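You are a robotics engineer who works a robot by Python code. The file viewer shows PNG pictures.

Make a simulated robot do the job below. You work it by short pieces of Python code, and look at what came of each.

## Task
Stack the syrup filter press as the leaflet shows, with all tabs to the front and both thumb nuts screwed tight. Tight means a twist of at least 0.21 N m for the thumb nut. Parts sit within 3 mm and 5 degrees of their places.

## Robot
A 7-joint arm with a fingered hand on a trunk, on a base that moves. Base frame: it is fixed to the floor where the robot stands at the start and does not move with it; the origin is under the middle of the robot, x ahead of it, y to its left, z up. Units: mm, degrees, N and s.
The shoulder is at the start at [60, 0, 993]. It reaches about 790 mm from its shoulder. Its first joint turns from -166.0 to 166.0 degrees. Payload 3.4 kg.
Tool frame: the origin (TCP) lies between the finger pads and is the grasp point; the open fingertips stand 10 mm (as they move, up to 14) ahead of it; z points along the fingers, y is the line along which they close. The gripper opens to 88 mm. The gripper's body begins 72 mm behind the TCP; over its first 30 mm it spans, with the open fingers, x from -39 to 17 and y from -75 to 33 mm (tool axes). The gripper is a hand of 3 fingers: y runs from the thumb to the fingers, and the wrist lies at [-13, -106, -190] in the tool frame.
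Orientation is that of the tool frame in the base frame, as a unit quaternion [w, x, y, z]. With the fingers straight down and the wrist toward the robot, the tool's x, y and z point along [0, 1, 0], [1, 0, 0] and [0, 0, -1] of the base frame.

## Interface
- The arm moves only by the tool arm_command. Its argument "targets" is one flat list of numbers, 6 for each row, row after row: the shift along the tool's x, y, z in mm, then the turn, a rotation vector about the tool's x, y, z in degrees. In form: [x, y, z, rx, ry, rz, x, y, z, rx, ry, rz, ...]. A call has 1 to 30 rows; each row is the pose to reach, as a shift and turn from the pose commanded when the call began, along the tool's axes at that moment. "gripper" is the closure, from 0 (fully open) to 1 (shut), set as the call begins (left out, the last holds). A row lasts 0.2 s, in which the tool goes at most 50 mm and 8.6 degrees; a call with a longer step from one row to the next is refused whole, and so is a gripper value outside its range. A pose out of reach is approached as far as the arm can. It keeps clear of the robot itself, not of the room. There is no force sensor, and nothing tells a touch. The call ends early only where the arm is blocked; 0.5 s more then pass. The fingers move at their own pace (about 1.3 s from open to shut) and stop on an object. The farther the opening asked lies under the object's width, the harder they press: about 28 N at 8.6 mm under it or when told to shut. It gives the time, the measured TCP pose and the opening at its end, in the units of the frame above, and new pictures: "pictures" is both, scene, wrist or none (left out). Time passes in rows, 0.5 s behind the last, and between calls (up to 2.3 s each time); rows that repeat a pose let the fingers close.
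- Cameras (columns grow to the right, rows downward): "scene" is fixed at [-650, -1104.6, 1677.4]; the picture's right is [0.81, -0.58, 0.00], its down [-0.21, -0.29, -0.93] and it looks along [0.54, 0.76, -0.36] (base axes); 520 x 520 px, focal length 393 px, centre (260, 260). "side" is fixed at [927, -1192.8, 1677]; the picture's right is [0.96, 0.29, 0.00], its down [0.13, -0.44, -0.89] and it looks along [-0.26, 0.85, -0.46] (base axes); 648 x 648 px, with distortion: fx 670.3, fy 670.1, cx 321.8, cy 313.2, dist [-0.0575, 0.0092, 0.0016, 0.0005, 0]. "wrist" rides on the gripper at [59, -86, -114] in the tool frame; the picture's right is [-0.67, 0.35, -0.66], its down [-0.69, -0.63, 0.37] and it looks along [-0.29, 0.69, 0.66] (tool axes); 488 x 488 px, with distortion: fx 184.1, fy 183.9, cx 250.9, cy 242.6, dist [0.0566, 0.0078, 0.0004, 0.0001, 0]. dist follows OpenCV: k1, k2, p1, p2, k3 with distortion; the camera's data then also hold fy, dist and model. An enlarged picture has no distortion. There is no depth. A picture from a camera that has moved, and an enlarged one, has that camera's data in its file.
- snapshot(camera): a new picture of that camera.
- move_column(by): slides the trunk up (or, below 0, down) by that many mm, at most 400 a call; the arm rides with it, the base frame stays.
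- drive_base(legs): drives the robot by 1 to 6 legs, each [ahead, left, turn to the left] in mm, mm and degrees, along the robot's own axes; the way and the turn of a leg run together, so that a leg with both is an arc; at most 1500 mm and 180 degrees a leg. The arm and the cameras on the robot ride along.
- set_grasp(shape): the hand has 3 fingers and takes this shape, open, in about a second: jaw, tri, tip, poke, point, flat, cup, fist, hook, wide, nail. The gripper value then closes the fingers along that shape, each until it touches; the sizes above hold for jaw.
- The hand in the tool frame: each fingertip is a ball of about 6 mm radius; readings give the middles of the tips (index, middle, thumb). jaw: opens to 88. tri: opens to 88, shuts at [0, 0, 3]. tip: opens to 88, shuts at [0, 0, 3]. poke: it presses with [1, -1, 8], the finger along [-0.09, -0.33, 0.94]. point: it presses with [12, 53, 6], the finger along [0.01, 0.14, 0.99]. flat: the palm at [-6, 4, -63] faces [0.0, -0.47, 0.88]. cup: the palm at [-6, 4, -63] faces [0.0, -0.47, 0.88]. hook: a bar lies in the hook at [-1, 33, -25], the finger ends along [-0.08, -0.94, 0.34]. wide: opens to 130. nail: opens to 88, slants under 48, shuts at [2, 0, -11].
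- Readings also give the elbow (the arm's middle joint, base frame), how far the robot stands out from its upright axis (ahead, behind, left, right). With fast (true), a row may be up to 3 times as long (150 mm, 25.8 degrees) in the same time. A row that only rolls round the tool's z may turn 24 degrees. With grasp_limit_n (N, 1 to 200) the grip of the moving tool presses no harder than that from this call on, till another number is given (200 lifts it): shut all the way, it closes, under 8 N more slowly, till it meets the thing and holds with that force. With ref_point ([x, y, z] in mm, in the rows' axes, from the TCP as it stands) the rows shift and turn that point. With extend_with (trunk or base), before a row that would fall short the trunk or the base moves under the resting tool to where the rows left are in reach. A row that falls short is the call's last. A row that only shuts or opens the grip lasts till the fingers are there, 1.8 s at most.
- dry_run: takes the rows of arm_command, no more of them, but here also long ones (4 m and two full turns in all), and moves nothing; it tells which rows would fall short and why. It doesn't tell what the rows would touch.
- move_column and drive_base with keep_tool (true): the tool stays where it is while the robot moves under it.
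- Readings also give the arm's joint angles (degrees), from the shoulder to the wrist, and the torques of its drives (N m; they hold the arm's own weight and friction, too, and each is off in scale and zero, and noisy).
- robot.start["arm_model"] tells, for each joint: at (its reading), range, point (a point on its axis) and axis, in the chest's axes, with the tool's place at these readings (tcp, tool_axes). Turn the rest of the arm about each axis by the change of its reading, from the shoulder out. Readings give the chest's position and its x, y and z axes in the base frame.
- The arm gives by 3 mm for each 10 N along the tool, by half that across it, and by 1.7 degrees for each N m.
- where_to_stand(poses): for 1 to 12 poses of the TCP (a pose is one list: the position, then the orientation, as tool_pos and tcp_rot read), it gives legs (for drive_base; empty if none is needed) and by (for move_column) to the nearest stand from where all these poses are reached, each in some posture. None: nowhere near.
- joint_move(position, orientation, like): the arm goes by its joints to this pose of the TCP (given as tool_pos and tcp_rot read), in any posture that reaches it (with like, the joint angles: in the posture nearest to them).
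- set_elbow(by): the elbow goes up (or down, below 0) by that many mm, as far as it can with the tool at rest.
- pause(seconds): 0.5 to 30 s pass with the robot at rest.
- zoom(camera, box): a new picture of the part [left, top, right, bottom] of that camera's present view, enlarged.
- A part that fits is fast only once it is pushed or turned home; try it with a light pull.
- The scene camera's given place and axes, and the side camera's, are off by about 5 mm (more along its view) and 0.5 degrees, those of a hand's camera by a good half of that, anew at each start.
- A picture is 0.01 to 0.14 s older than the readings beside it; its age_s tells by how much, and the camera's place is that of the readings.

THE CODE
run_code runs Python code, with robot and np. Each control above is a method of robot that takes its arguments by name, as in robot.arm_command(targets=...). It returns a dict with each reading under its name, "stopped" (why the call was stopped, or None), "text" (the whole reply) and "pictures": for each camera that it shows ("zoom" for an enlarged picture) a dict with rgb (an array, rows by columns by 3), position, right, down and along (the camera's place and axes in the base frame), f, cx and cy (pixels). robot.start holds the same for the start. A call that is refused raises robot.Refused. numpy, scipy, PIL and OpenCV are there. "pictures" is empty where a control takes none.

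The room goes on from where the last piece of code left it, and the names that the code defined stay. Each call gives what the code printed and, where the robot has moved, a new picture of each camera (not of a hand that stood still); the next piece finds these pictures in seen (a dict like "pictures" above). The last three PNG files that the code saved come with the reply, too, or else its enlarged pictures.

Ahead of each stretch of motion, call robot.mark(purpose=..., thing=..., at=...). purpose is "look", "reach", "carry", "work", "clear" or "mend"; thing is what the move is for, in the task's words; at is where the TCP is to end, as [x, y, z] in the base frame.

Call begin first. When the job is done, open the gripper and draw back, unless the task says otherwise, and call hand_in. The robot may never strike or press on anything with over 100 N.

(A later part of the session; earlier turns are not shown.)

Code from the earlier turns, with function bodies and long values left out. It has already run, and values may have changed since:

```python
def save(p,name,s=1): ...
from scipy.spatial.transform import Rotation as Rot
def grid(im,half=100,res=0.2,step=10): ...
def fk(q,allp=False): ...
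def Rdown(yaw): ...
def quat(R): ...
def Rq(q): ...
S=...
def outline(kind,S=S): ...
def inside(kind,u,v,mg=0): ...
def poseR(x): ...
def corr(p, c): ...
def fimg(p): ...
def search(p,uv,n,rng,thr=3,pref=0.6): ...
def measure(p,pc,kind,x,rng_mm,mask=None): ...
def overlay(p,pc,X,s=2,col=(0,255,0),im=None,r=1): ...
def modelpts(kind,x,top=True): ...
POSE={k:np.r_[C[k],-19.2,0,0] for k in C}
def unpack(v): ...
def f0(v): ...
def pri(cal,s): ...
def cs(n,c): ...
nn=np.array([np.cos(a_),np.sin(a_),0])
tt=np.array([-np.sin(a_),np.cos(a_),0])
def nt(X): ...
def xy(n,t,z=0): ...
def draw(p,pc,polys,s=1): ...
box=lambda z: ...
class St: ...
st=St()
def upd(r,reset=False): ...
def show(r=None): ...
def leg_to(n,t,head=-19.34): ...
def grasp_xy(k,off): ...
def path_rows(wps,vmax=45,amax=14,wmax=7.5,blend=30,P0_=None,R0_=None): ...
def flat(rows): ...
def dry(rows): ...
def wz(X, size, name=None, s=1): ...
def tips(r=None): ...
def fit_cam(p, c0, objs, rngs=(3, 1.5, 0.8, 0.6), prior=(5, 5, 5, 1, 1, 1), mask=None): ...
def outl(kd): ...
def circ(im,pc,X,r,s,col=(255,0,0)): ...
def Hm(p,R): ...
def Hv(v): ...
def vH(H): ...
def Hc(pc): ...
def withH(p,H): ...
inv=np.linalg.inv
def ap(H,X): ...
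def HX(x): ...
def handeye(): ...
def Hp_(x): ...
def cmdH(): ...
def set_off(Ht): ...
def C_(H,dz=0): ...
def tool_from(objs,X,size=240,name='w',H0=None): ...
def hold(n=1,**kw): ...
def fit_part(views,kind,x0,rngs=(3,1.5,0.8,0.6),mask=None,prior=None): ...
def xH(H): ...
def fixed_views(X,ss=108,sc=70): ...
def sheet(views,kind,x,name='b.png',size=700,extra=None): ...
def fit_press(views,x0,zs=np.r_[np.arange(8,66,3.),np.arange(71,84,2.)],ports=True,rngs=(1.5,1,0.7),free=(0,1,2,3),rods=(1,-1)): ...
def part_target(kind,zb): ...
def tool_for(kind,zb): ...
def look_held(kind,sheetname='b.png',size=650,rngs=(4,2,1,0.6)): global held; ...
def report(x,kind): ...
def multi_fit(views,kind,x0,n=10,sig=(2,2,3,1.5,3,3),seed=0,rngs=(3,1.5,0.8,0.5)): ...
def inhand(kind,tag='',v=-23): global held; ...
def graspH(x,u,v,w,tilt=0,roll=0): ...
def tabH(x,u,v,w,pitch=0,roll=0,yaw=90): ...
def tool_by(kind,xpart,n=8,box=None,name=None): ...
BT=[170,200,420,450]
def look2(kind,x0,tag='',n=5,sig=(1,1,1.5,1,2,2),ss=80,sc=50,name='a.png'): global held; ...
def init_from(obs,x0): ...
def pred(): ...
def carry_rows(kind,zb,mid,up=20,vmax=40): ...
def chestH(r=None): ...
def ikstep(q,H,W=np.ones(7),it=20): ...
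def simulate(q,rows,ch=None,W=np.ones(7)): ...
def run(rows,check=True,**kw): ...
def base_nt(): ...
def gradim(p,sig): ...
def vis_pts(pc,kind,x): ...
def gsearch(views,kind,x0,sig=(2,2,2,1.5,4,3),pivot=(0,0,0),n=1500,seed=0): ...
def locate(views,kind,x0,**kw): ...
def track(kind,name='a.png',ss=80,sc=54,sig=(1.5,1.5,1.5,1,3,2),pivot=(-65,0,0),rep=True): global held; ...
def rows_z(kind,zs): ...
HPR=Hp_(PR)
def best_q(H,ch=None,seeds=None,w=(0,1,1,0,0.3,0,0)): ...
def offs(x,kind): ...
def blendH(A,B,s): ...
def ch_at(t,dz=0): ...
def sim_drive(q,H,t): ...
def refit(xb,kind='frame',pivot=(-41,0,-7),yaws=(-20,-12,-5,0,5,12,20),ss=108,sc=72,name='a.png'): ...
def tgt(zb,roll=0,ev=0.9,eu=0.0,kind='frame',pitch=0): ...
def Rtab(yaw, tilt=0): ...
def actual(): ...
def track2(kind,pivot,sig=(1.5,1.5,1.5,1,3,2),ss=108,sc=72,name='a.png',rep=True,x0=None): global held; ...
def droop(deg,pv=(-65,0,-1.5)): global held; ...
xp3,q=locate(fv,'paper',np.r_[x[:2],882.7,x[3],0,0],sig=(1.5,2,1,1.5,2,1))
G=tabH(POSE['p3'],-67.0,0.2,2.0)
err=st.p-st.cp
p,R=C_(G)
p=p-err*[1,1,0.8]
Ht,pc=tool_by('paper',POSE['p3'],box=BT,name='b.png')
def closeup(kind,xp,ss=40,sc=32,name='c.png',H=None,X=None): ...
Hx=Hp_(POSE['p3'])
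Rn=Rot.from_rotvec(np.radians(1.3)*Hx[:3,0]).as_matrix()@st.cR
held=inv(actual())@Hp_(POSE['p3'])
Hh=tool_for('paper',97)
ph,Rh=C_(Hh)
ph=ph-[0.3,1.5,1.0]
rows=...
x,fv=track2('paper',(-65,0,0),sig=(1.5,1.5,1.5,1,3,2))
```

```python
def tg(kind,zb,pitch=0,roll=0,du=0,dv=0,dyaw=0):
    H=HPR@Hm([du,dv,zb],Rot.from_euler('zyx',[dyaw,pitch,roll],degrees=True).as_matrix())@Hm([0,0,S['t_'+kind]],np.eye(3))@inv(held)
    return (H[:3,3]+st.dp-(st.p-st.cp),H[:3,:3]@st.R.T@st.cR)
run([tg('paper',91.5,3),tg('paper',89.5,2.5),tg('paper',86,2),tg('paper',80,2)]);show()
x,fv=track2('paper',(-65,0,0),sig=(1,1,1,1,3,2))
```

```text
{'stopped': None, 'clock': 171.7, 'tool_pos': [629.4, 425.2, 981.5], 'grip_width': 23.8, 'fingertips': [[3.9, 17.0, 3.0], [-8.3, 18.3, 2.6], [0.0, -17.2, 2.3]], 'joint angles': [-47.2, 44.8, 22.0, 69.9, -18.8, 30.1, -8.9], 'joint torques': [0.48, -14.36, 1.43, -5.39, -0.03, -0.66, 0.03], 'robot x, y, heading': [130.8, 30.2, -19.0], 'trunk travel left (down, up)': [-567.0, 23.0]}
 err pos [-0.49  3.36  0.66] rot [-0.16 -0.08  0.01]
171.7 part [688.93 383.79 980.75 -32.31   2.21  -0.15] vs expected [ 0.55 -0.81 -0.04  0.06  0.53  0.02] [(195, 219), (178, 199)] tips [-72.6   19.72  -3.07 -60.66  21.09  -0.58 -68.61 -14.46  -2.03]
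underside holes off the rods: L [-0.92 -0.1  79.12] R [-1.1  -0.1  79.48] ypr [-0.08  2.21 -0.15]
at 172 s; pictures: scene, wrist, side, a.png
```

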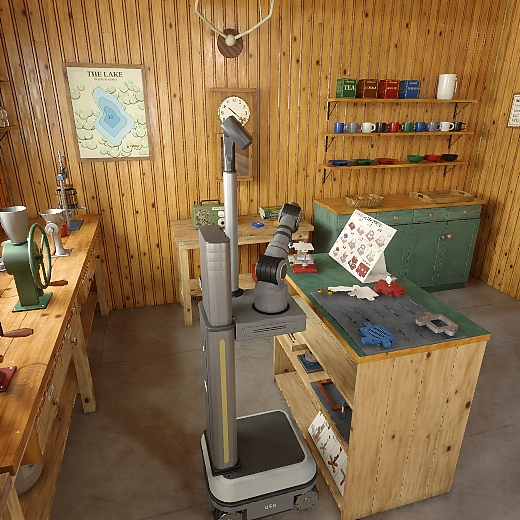

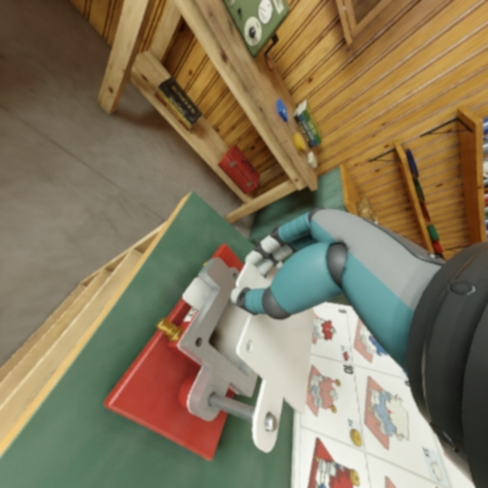

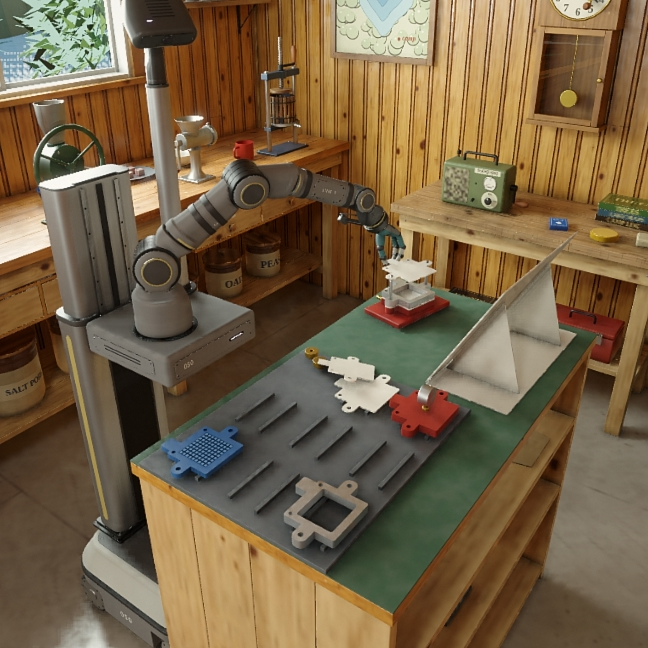

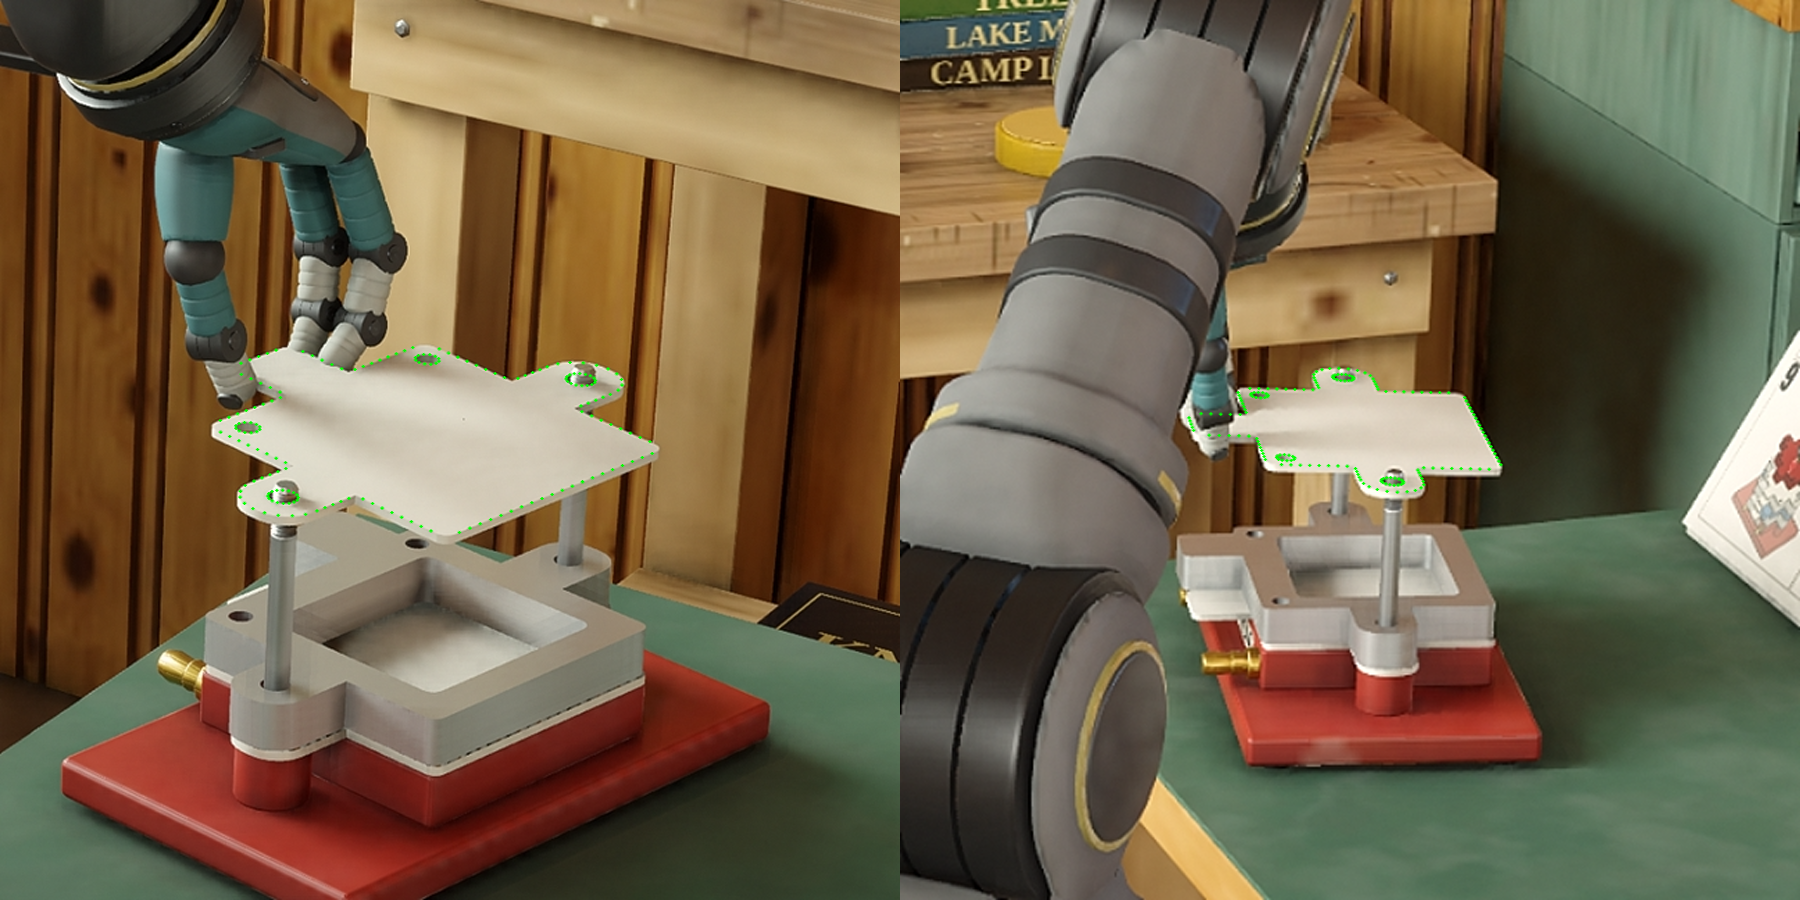

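```python
run([tg('paper',z,2,du=0.2) for z in (73,62,49,37,28,24.5)]);show()
print('tips in press',ap(inv(HPR)@actual(),st.r['fingertips']))
robot.mark(purpose='clear',thing='paper',at=[float(a) for a in st.cp+[0,0,30]])
hold(1,gripper=0.58);show()
fv=fixed_views(xH(part_target('paper',19))[:3],100,70)
x,q=locate(fv,'paper',xH(part_target('paper',19)),sig=(1,1,2,1,2,2));print(q);report(x,'paper');sheet(fv,'paper',x,'a.png',900)
```

```text
{'stopped': None, 'clock': 173.3, 'tool_pos': [633.2, 423.0, 928.3], 'grip_width': 23.8, 'fingertips': [[4.2, 19.1, 2.4], [-8.3, 18.3, 2.6], [0.0, -17.2, 2.3]], 'joint angles': [-48.1, 49.5, 19.6, 72.1, -20.2, 23.0, -7.8], 'joint torques': [1.06, -13.65, 1.14, -5.06, -0.07, -0.55, 0.01], 'robot x, y, heading': [130.8, 30.2, -19.0], 'trunk travel left (down, up)': [-567.0, 23.0]}
 err pos [2.32 1.79 2.51] rot [-0.21  0.07 -0.06]
tips in press [[-69.53  21.98  29.4 ]
 [-57.11  21.25  30.88]
 [-65.15 -14.3   29.8 ]]
{'stopped': None, 'clock': 174.4, 'tool_pos': [633.3, 422.5, 928.1], 'grip_width': 34.8, 'fingertips': [[5.2, 24.1, 2.9], [-9.2, 24.9, 4.5], [-0.3, -25.3, 2.9]], 'joint angles': [-48.1, 49.5, 19.6, 72.1, -20.2, 23.0, -7.8], 'joint torques': [0.73, -14.09, 1.55, -5.33, 0.05, -0.52, -0.02], 'robot x, y, heading': [130.8, 30.1, -19.0], 'trunk travel left (down, up)': [-567.0, 23.0]}
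 err pos [2.42 1.29 2.31] rot [-0.21  0.07 -0.06]
[(206, 217), (167, 200)]
underside holes off the rods: L [-0.53  0.11 19.05] R [-0.56  0.11 19.04] ypr [-0.01 -0.05  0.01]
at 174 s; pictures: scene, wrist, side, a.png
```

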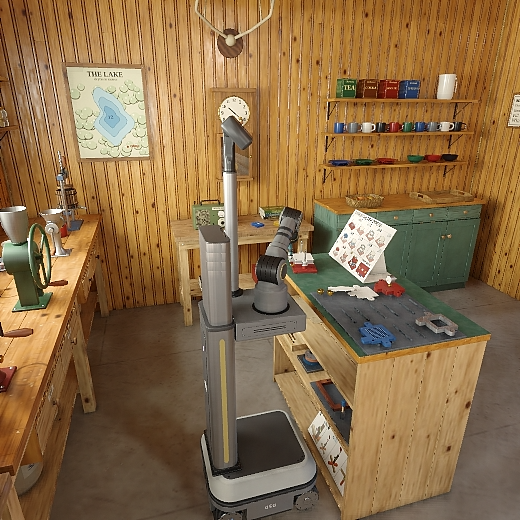

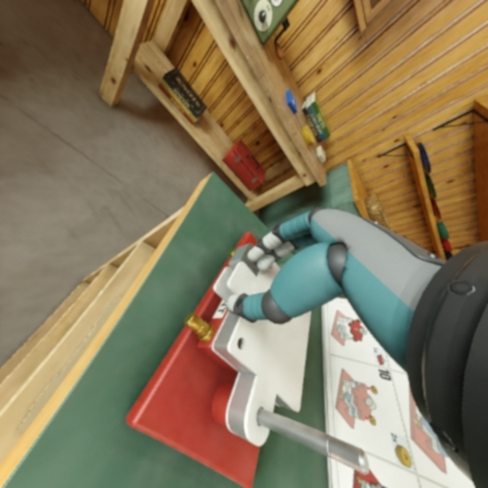

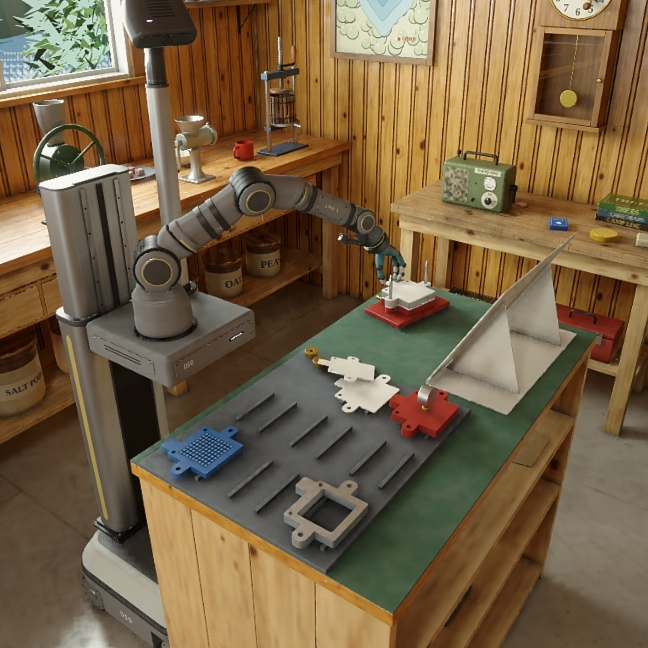

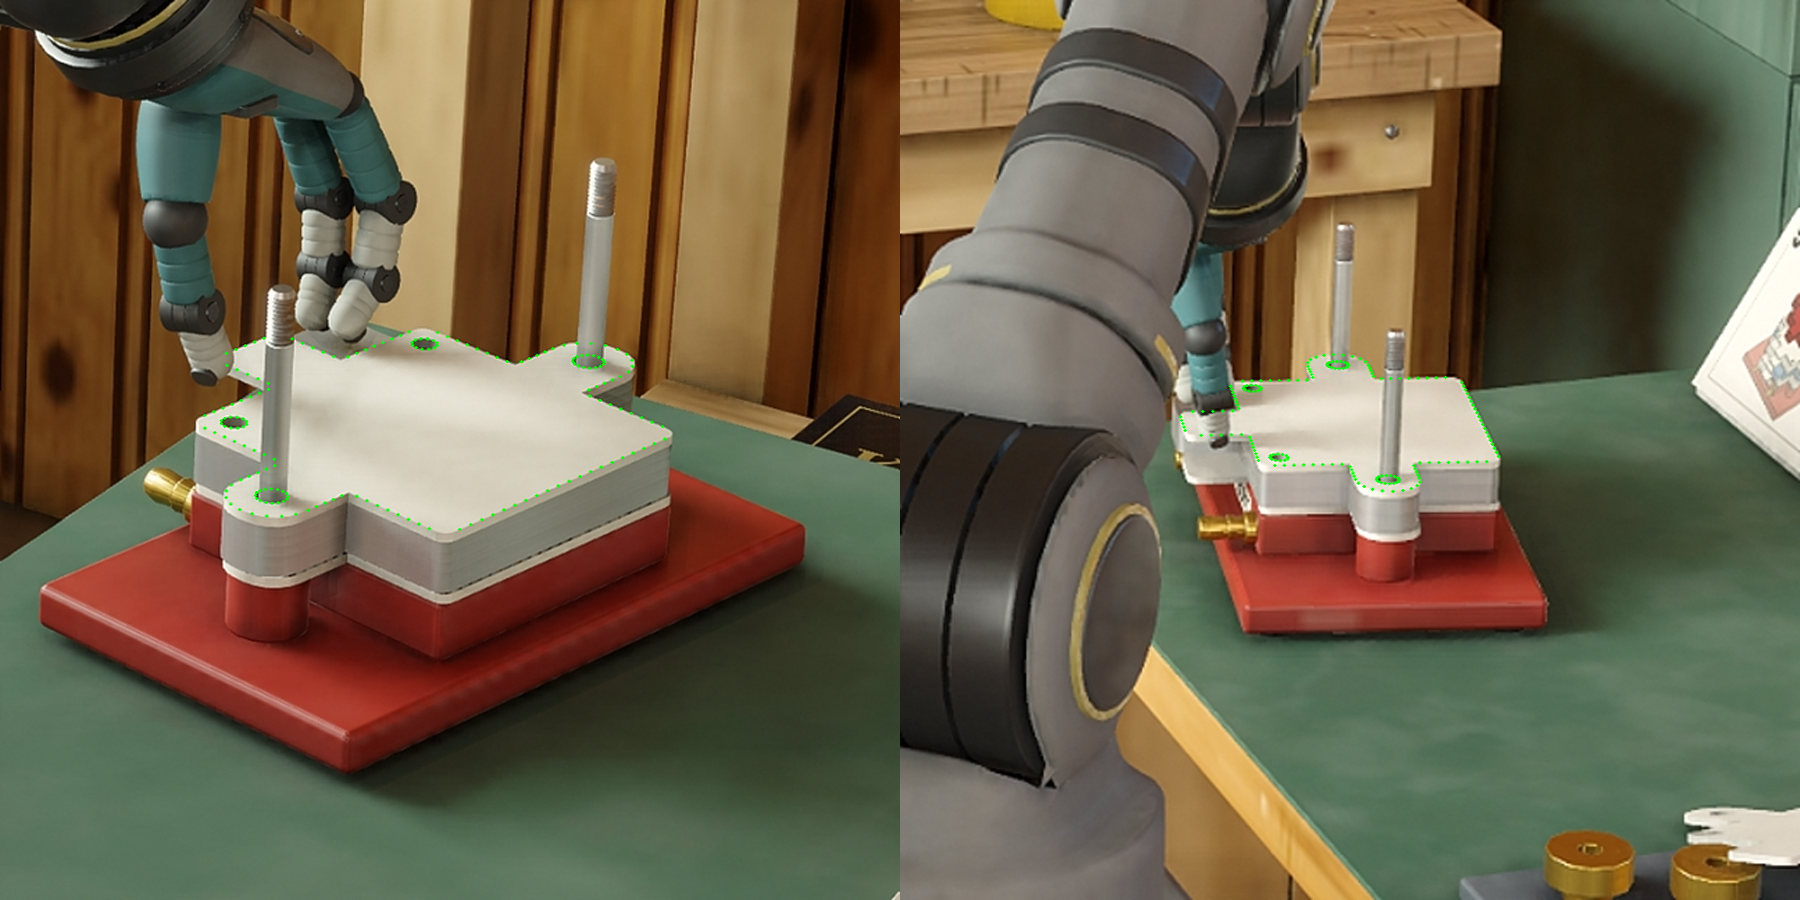

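```python
st.cp=st.cp+np.array([1.0,2.0,1.4])
fvb=fixed_views(np.array(POSE['blue'][:3]),130,90)
xbl,q=fit_part(fvb,'blue',np.array(POSE['blue']),(2,1,0.7,0.5));print(xbl,xbl-POSE['blue'],q)
POSE['blue']=xbl*[1,1,1,1,0,0]
Gb=graspH(POSE['blue'],0,-1.0,-7.0,3)
W3=np.array([1,1,3,1,1,1,1.])
pe,Re=C_(Gb,40)
for m1,y1,m2,y2 in(((520,440,1020),72,(600,100,1000),35),((540,440,1020),70,(620,80,1000),30)):
    rows=path_rows([(st.cp+[0,0,85]-10*HPR[:3,0],st.cR),(xy(*m1),Rtab(y1,-3)),(xy(*m2),Rtab(y2,-6)),(pe+[0,0,20]+10*nn,Re),(pe,Re)],blend=60,vmax=46,amax=14,wmax=8)
    sm=simulate(st.r['joint angles'],rows,W=W3);print(len(rows));print(sm[::2]);print(sm[-1])
    print(simulate(sm[-1,:7],[C_(Gb,20),C_(Gb)],W=W3))
```

```text
[ 440.74 -322.42  889.67  -19.34   -0.02   -0.02] [ 0.07 -0.09 -0.    0.   -0.02 -0.02] [(215, 225), (219, 222)]
23
[[ -48.11   47.88   19.95   72.31  -19.71   24.27   -7.99    0.  ]
 [ -46.85   41.35   21.67   72.05  -16.79   31.     -9.96    0.01]
 [ -33.95   32.39   25.72   83.4    -6.1    31.69  -20.32    0.  ]
 [ -18.29   26.15   29.6    92.3     6.48   34.3   -34.97    0.  ]
 [  -5.5    18.2    30.21  103.11   14.69   33.    -42.05    0.  ]
 [   6.46   12.36   29.45  110.8    21.71   32.61  -49.14    0.  ]
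 [  17.2    10.33   27.4   113.72   25.35   33.49  -54.63    0.  ]
 [  26.74   11.24   24.85  113.61   26.13   34.16  -57.89    0.  ]
 [  38.7     9.36   23.38  120.05   36.75   29.75  -69.9     0.  ]
 [  51.03   10.65   21.85  123.87   49.71   26.64  -85.22    0.  ]
 [  61.83   15.91   20.47  122.64   60.1    25.02  -97.66    0.  ]
 [  66.09   19.71   21.13  123.85   68.28   23.25 -108.73    0.  ]]
[  66.09   19.71   21.13  123.85   68.28   23.25 -108.73    0.  ]
[[  66.98   23.5    22.09  123.87   74.06   21.14 -116.41    0.  ]
 [  68.     27.54   23.14  123.59   80.52   19.24 -124.96    0.  ]]
23
[[ -48.11   47.86   19.96   72.3   -19.7    24.3    -7.99    0.  ]
 [ -46.73   41.38   21.74   71.87  -16.69   31.16  -10.15    0.01]
 [ -33.97   33.53   25.34   81.62   -6.67   32.22  -19.78    0.  ]
 [ -19.07   28.66   28.59   88.54    4.32   35.05  -32.7     0.  ]
 [  -6.58   21.29   29.06   98.91   11.51   33.57  -38.61    0.  ]
 [   5.32   15.33   28.46  107.04   17.92   32.45  -44.51    0.  ]
 [  16.06   13.13   26.66  110.23   21.52   32.84  -49.28    0.  ]
 [  25.35   14.28   24.19  109.49   21.96   33.53  -51.54    0.  ]
 [  37.13   12.46   23.2   115.53   30.91   29.36  -62.1     0.  ]
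 [  50.81   12.11   22.83  121.69   46.21   25.67  -80.3     0.  ]
 [  63.08   16.23   22.15  122.32   58.9    24.45  -96.37    0.  ]
 [  67.78   19.94   22.95  123.85   67.41   22.76 -108.21    0.  ]]
[  67.78   19.94   22.95  123.85   67.41   22.76 -108.21    0.  ]
[[  68.72   23.79   23.97  123.87   73.1    20.51 -115.89    0.  ]
 [  69.83   27.93   25.1   123.59   79.53   18.45 -124.53    0.  ]]
at 174 s; pictures: 531_zoom.png, 532_zoom.png
```

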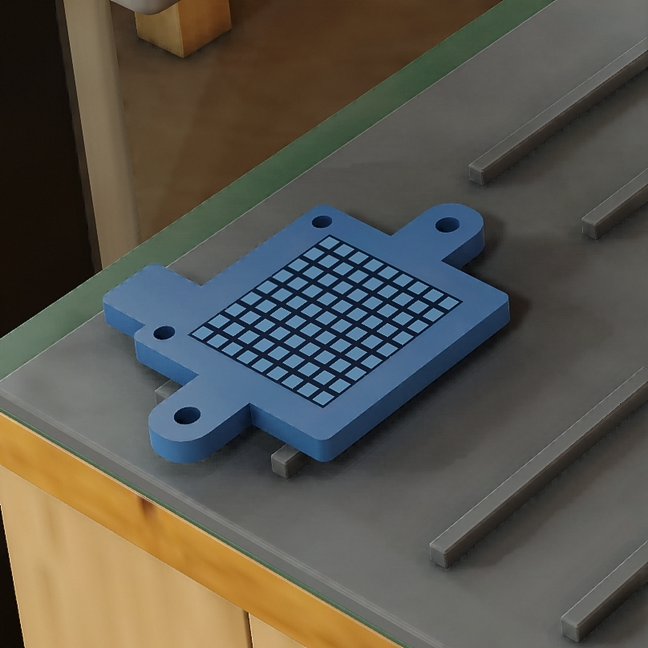

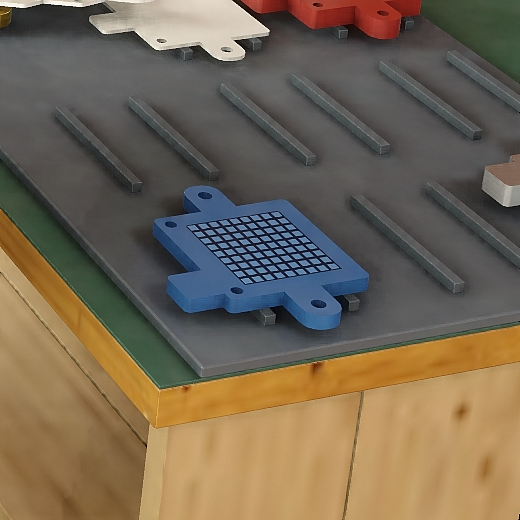

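```python
rows=path_rows([(st.cp+[0,0,88]-10*HPR[:3,0],st.cR),(xy(520,440,1025),Rtab(72,-3)),(xy(600,100,1000),Rtab(35,-6)),(pe+[0,0,20]+10*nn,Re),(pe,Re)],blend=60,vmax=46,amax=14,wmax=8)
robot.mark(purpose='reach',thing='blue plate',at=[float(a) for a in C_(Gb)[0]])
run(rows,gripper=0.0)
r=robot.set_grasp(shape='wide');upd(r);show()
Ht,pc=tool_by('blue',POSE['blue'],name='b.png')
print(ap(inv(Hp_(POSE['blue']))@Ht,st.r['fingertips']));print(ap(inv(Hp_(POSE['blue']))@actual(),st.r['fingertips']))
fv=closeup('blue',POSE['blue'],130,100,H=Ht)
```

```text
{'stopped': None, 'clock': 181.1, 'tool_pos': [437.8, -320.2, 920.6], 'grip_width': 129.3, 'fingertips': [[5.0, 70.3, -12.1], [-8.9, 70.3, -9.9], [-2.2, -69.7, -11.9]], 'joint angles': [69.8, 20.3, 25.3, 124.1, 67.4, 21.9, -108.6], 'joint torques': [0.87, -7.9, 1.19, -4.42, 0.27, 0.3, -0.02], 'robot x, y, heading': [130.8, 30.2, -19.0], 'trunk travel left (down, up)': [-567.0, 23.0]}
 err pos [-0.01  0.97  0.23] rot [ 0.06 -0.22  0.03]
fit [(137, 163)] offset [-1.41  3.36 -2.1 ] [ 0.03  0.46 -0.18]
[[ 68.69   2.7   49.11]
 [ 68.87 -11.19  46.88]
 [-71.02  -4.93  40.48]]
[[ 69.19   4.91  49.23]
 [ 69.32  -8.98  47.  ]
 [-70.58  -2.35  41.23]]
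at 181 s; pictures: scene, wrist, side, b.png, c.png
```

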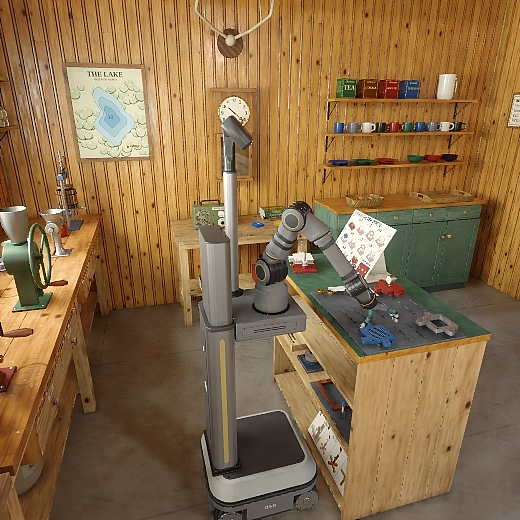

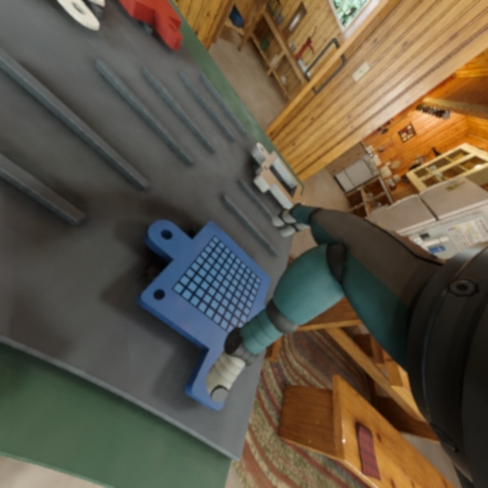

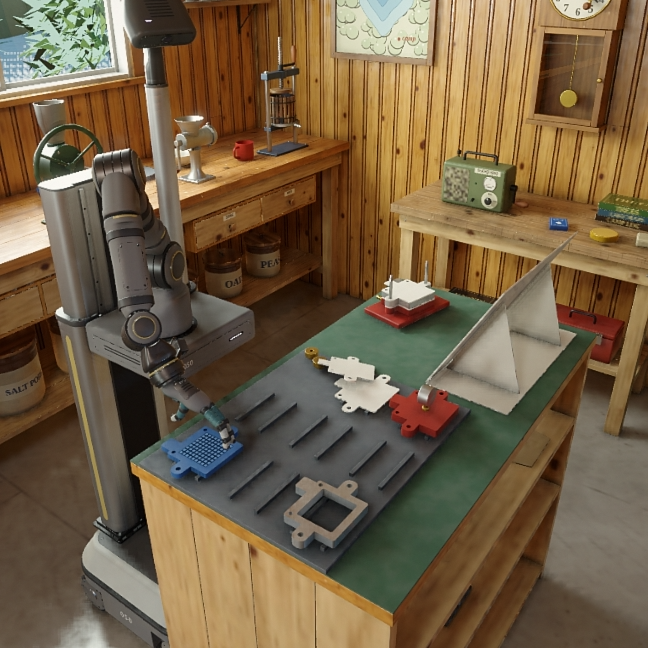

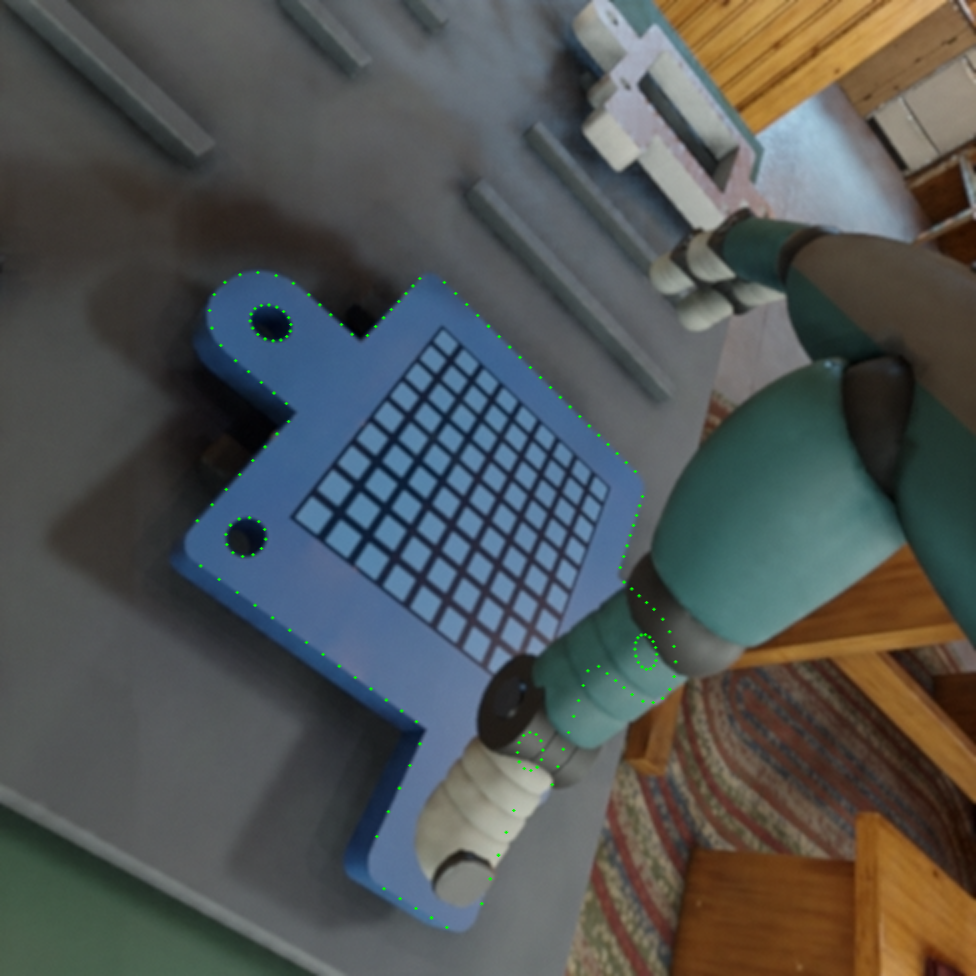

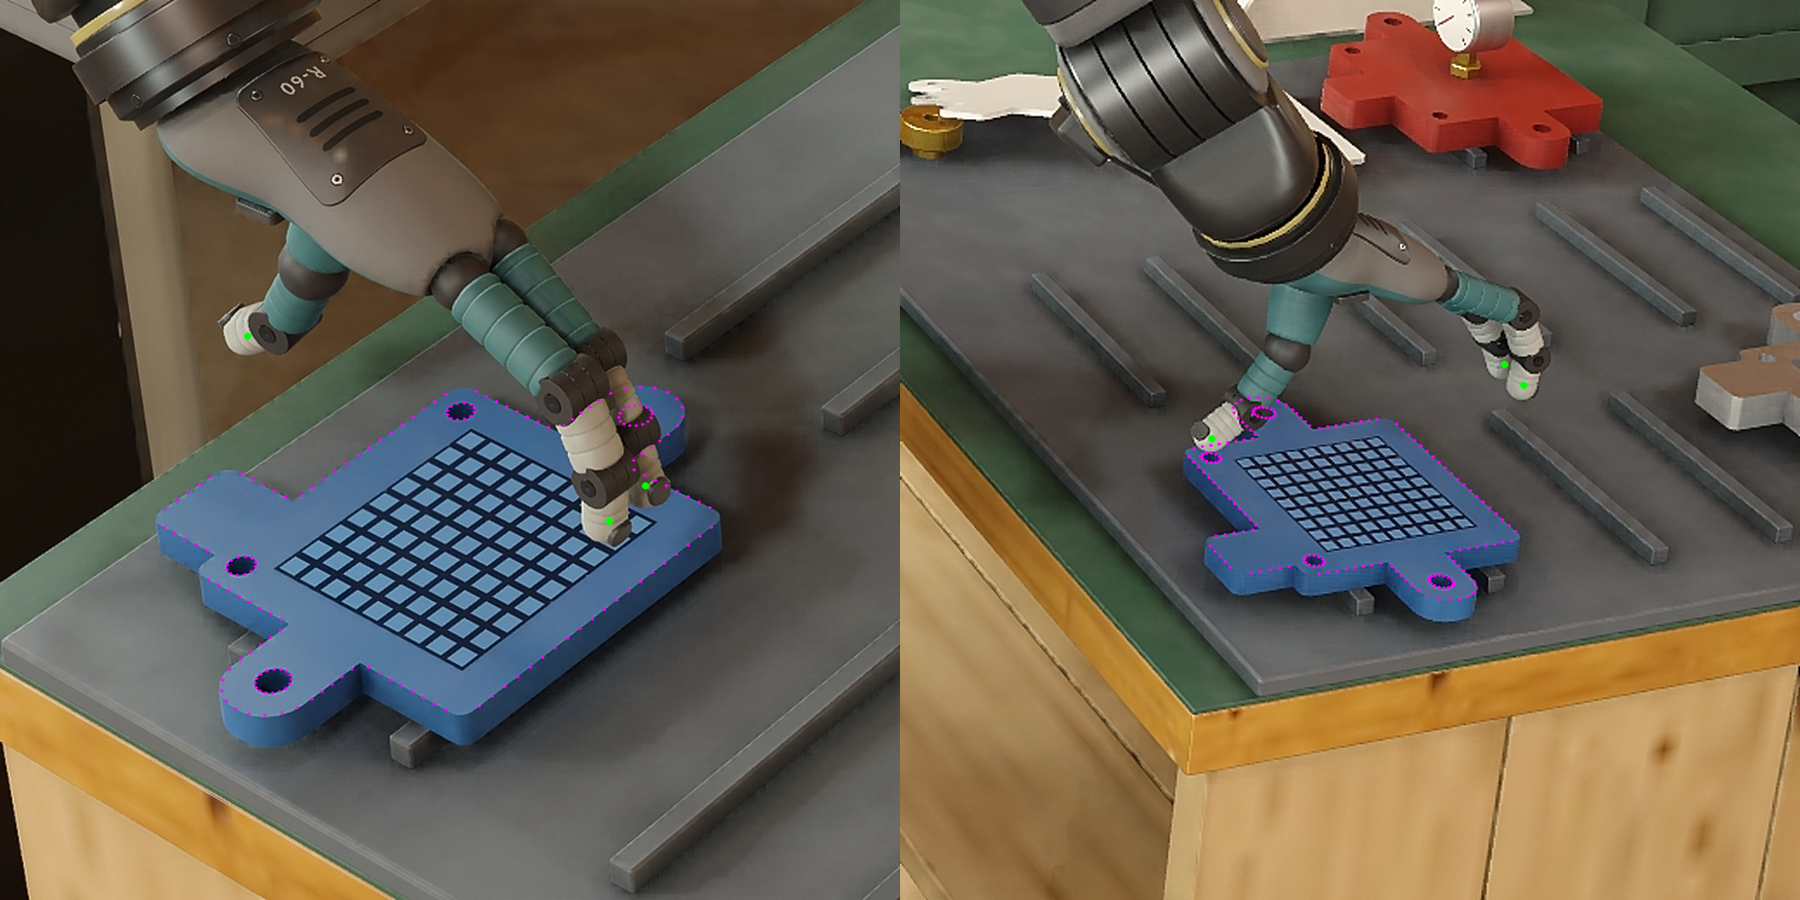

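```python
st.dp=np.array([-1.9,3.8,-2.0])
Gb=graspH(POSE['blue'],0,0.0,-7.0,3)
run([C_(Gb,31),C_(Gb,20),C_(Gb,13)],gripper=0.18);show()
Ht,pc=tool_by('blue',POSE['blue'],name='b.png')
print(ap(inv(Hp_(POSE['blue']))@Ht,st.r['fingertips']));print(ap(inv(Hp_(POSE['blue']))@actual(),st.r['fingertips']))
fvt=closeup('blue',POSE['blue'],40,32,H=Ht,X=ap(Ht,st.r['fingertips'][2])+[0,0,12])
fvf=closeup('blue',POSE['blue'],40,32,name='a.png',H=Ht,X=ap(Ht,st.r['fingertips'][1])+[0,0,12])
```

```text
{'stopped': None, 'clock': 182.3, 'tool_pos': [439.4, -316.9, 892.5], 'grip_width': 108.5, 'fingertips': [[4.4, 59.5, -3.3], [-8.4, 58.9, -1.9], [0.0, -61.3, -5.1]], 'joint angles': [72.6, 25.9, 28.6, 124.6, 75.7, 17.8, -120.2], 'joint torques': [0.75, -8.09, 1.43, -4.04, 0.22, 0.46, -0.04], 'robot x, y, heading': [130.8, 30.2, -19.0], 'trunk travel left (down, up)': [-567.0, 23.0]}
 err pos [ 0.56  1.72 -1.17] rot [ 0.06 -0.22  0.03]
fit [(140, 159)] offset [-0.95  2.86 -1.25] [ 0.05  0.37 -0.18]
[[ 57.98   5.16  12.04]
 [ 57.51  -7.64  10.59]
 [-62.7    0.37   6.74]]
[[ 59.18   6.23  11.44]
 [ 58.66  -6.57   9.98]
 [-61.53   1.77   6.52]]
at 182 s; pictures: scene, wrist, side, b.png, c.png, a.png
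```

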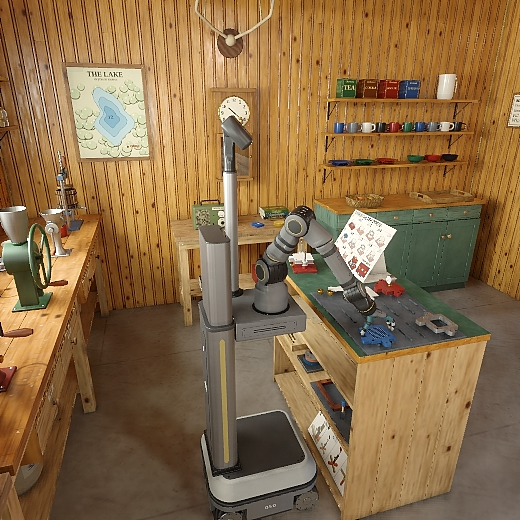

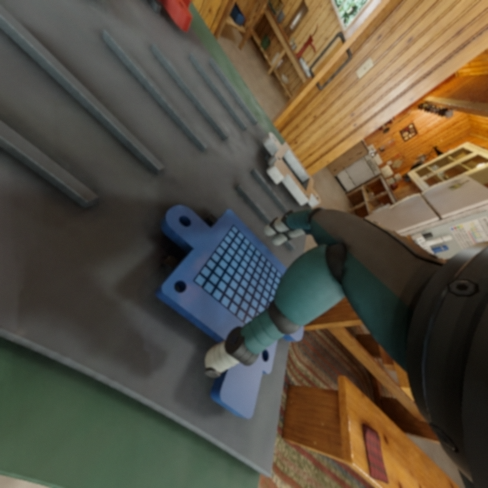

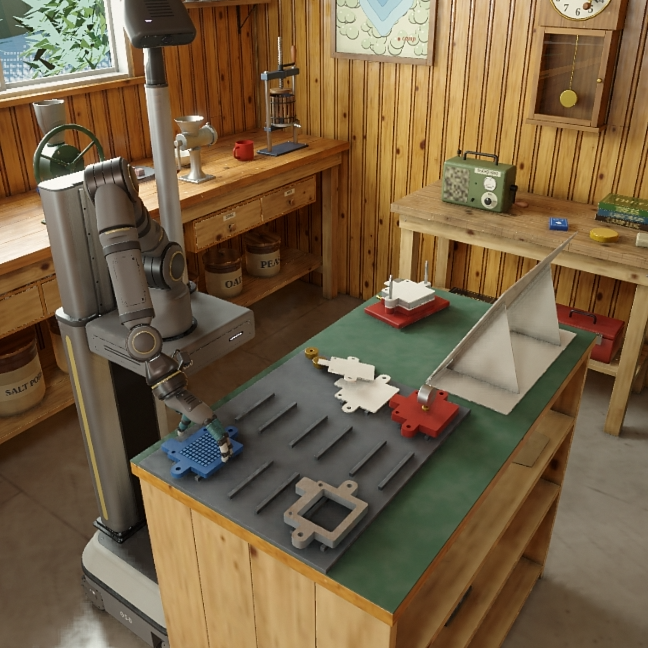

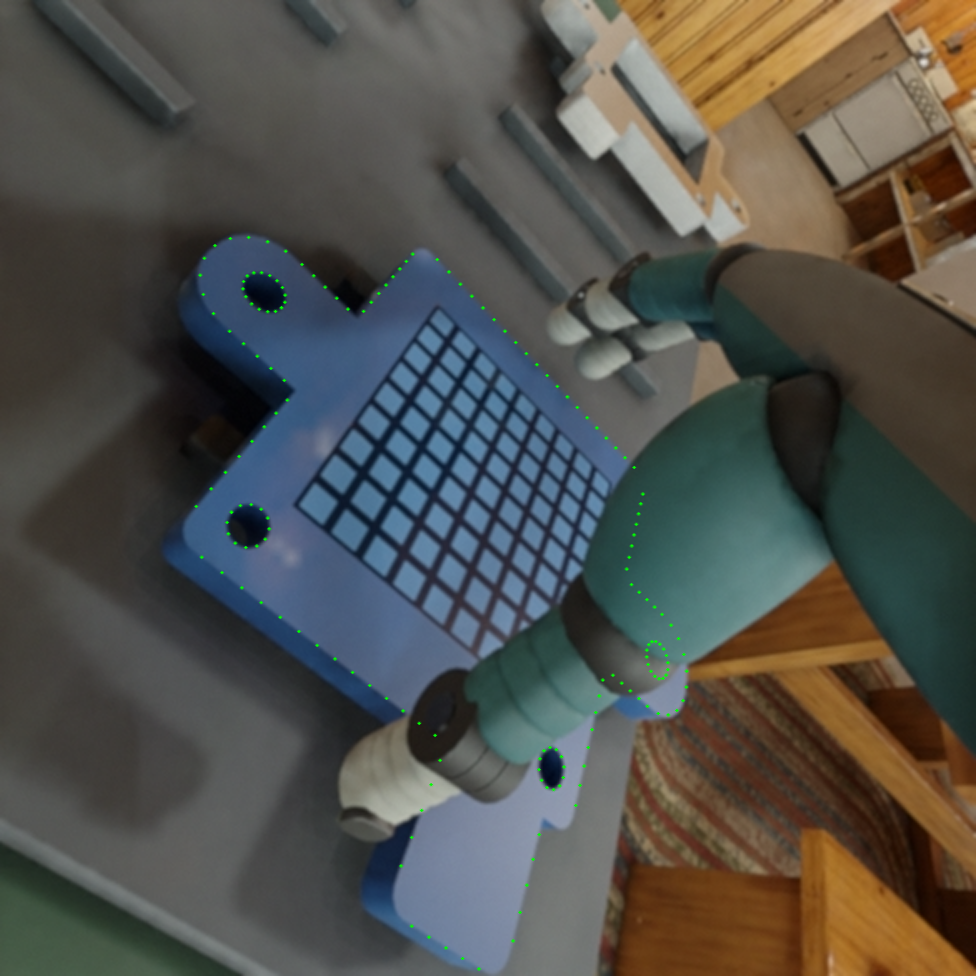

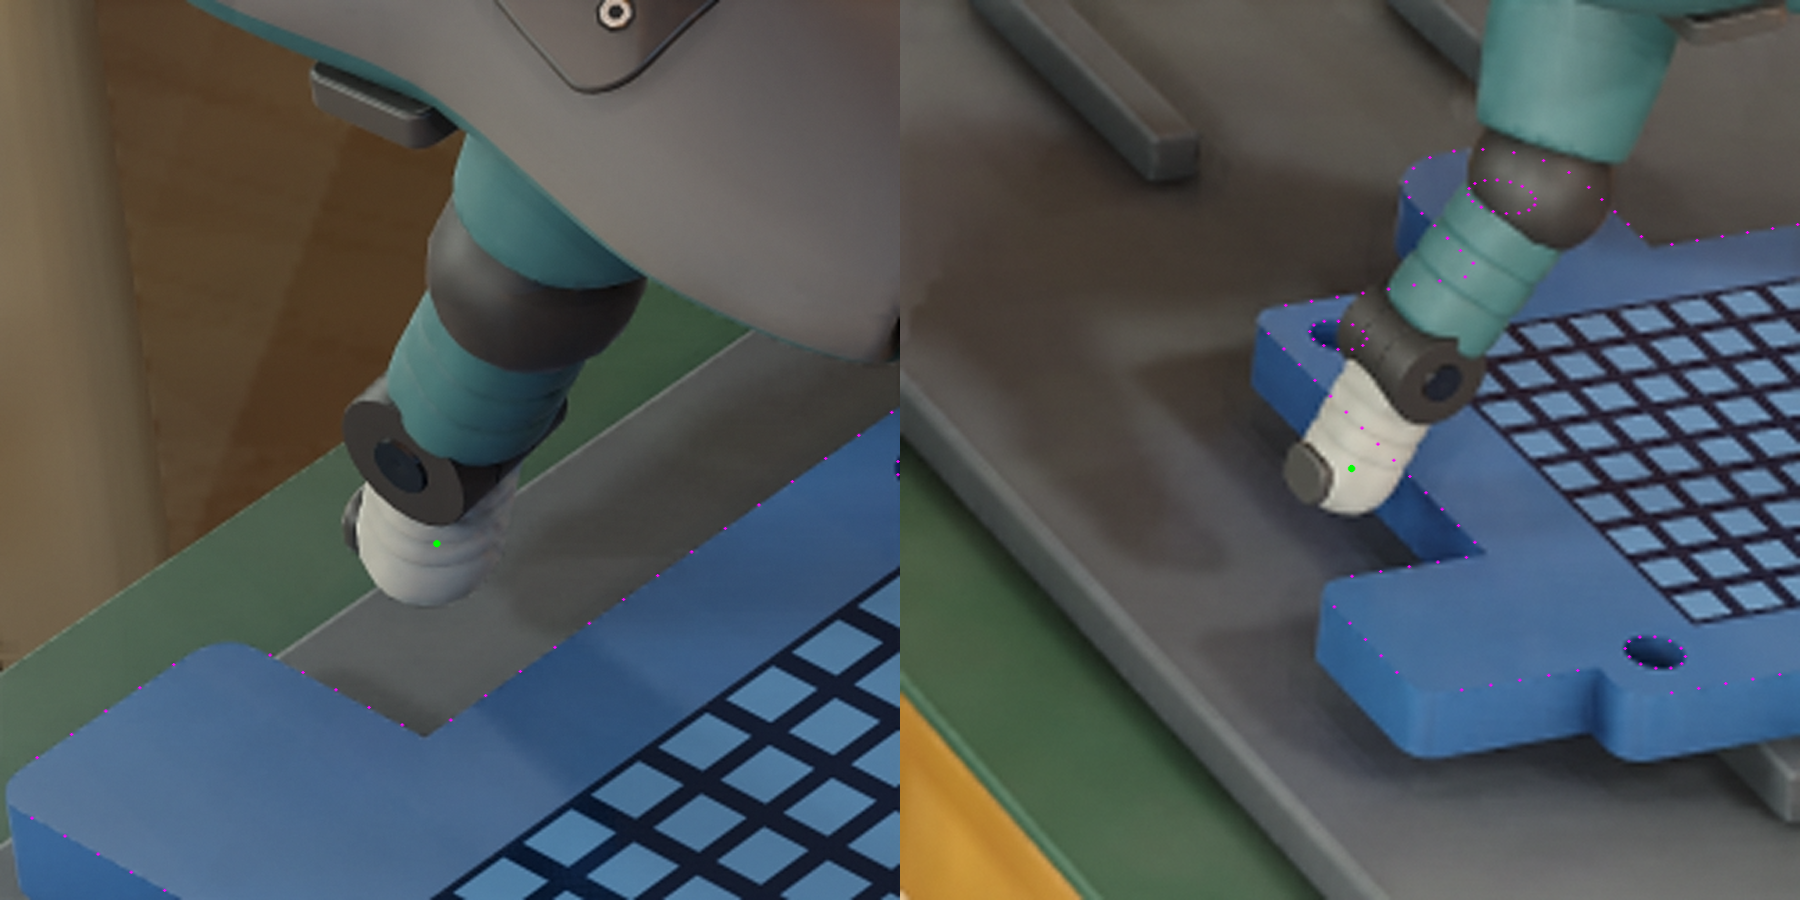

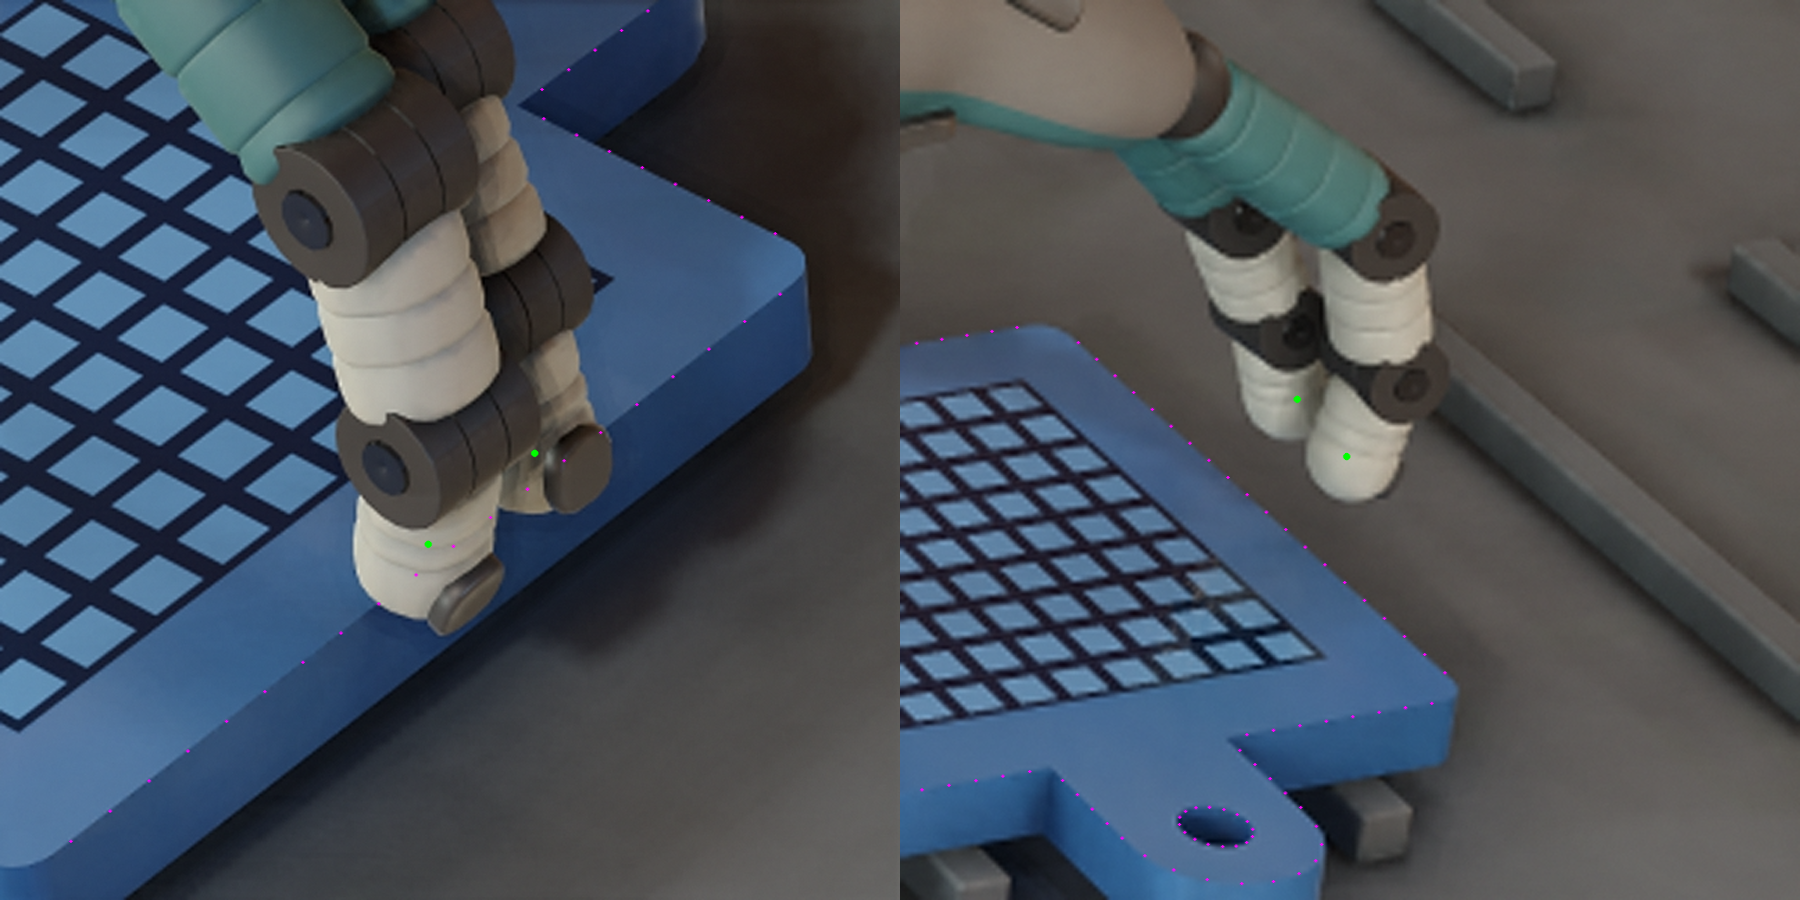

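```python
st.dp=np.array([-1.0,4.2,-2.1])
Gb=graspH(POSE['blue'],-0.6,-0.3,-9.0,3.8)
err=(st.p-st.cp)*0.7
def Ce(H,dz=0): p,R=C_(H,dz);return (p-err,R)
run([Ce(Gb,11),Ce(Gb,5),Ce(Gb,0.5),Ce(Gb,0)],gripper=0.13);show()
run([Ce(Gb,0)]*2,gripper=0.34,grasp_limit_n=8);show()
held=inv(actual())@Hp_(POSE['blue'])
x,fv=track2('blue',(0,0,0),sig=(1.5,1,1,1,1,1),ss=130,sc=90,rep=False)
```

```text
{'stopped': None, 'clock': 183.7, 'tool_pos': [438.5, -319.0, 879.8], 'grip_width': 112.0, 'fingertips': [[4.7, 61.9, -5.2], [-8.4, 61.6, -4.6], [0.4, -63.0, -7.0]], 'joint angles': [74.9, 29.4, 30.8, 124.5, 81.9, 16.0, -128.7], 'joint torques': [1.04, -9.04, 1.75, -3.69, 0.23, 0.61, -0.04], 'robot x, y, heading': [130.8, 30.2, -19.0], 'trunk travel left (down, up)': [-567.0, 23.0]}
 err pos [-0.19  0.51  0.41] rot [-0.14  0.21  0.02]
{'stopped': None, 'clock': 185.3, 'tool_pos': [438.6, -318.1, 882.3], 'grip_width': 96.3, 'fingertips': [[5.3, 54.6, 0.1], [-9.6, 53.1, 1.2], [1.4, -54.8, -2.8]], 'joint angles': [75.4, 29.3, 31.0, 124.5, 82.3, 16.7, -129.3], 'joint torques': [0.73, -6.67, 0.9, -3.02, -0.08, -0.26, -0.08], 'robot x, y, heading': [130.8, 30.2, -19.0], 'trunk travel left (down, up)': [-567.0, 23.0]}
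 err pos [-0.09  1.41  2.91] rot [-0.19 -0.52  0.12]
185.3 part [ 439.54 -321.86  889.69  -19.51    0.07   -0.02] vs expected [-1.2   0.56  0.02 -0.16  0.07 -0.02] [(183, 206), (179, 204)] tips [ 54.63   5.18  -1.18  53.29  -9.73  -2.39 -54.65   0.73  -6.72]
at 185 s; pictures: scene, wrist, side, a.png
```

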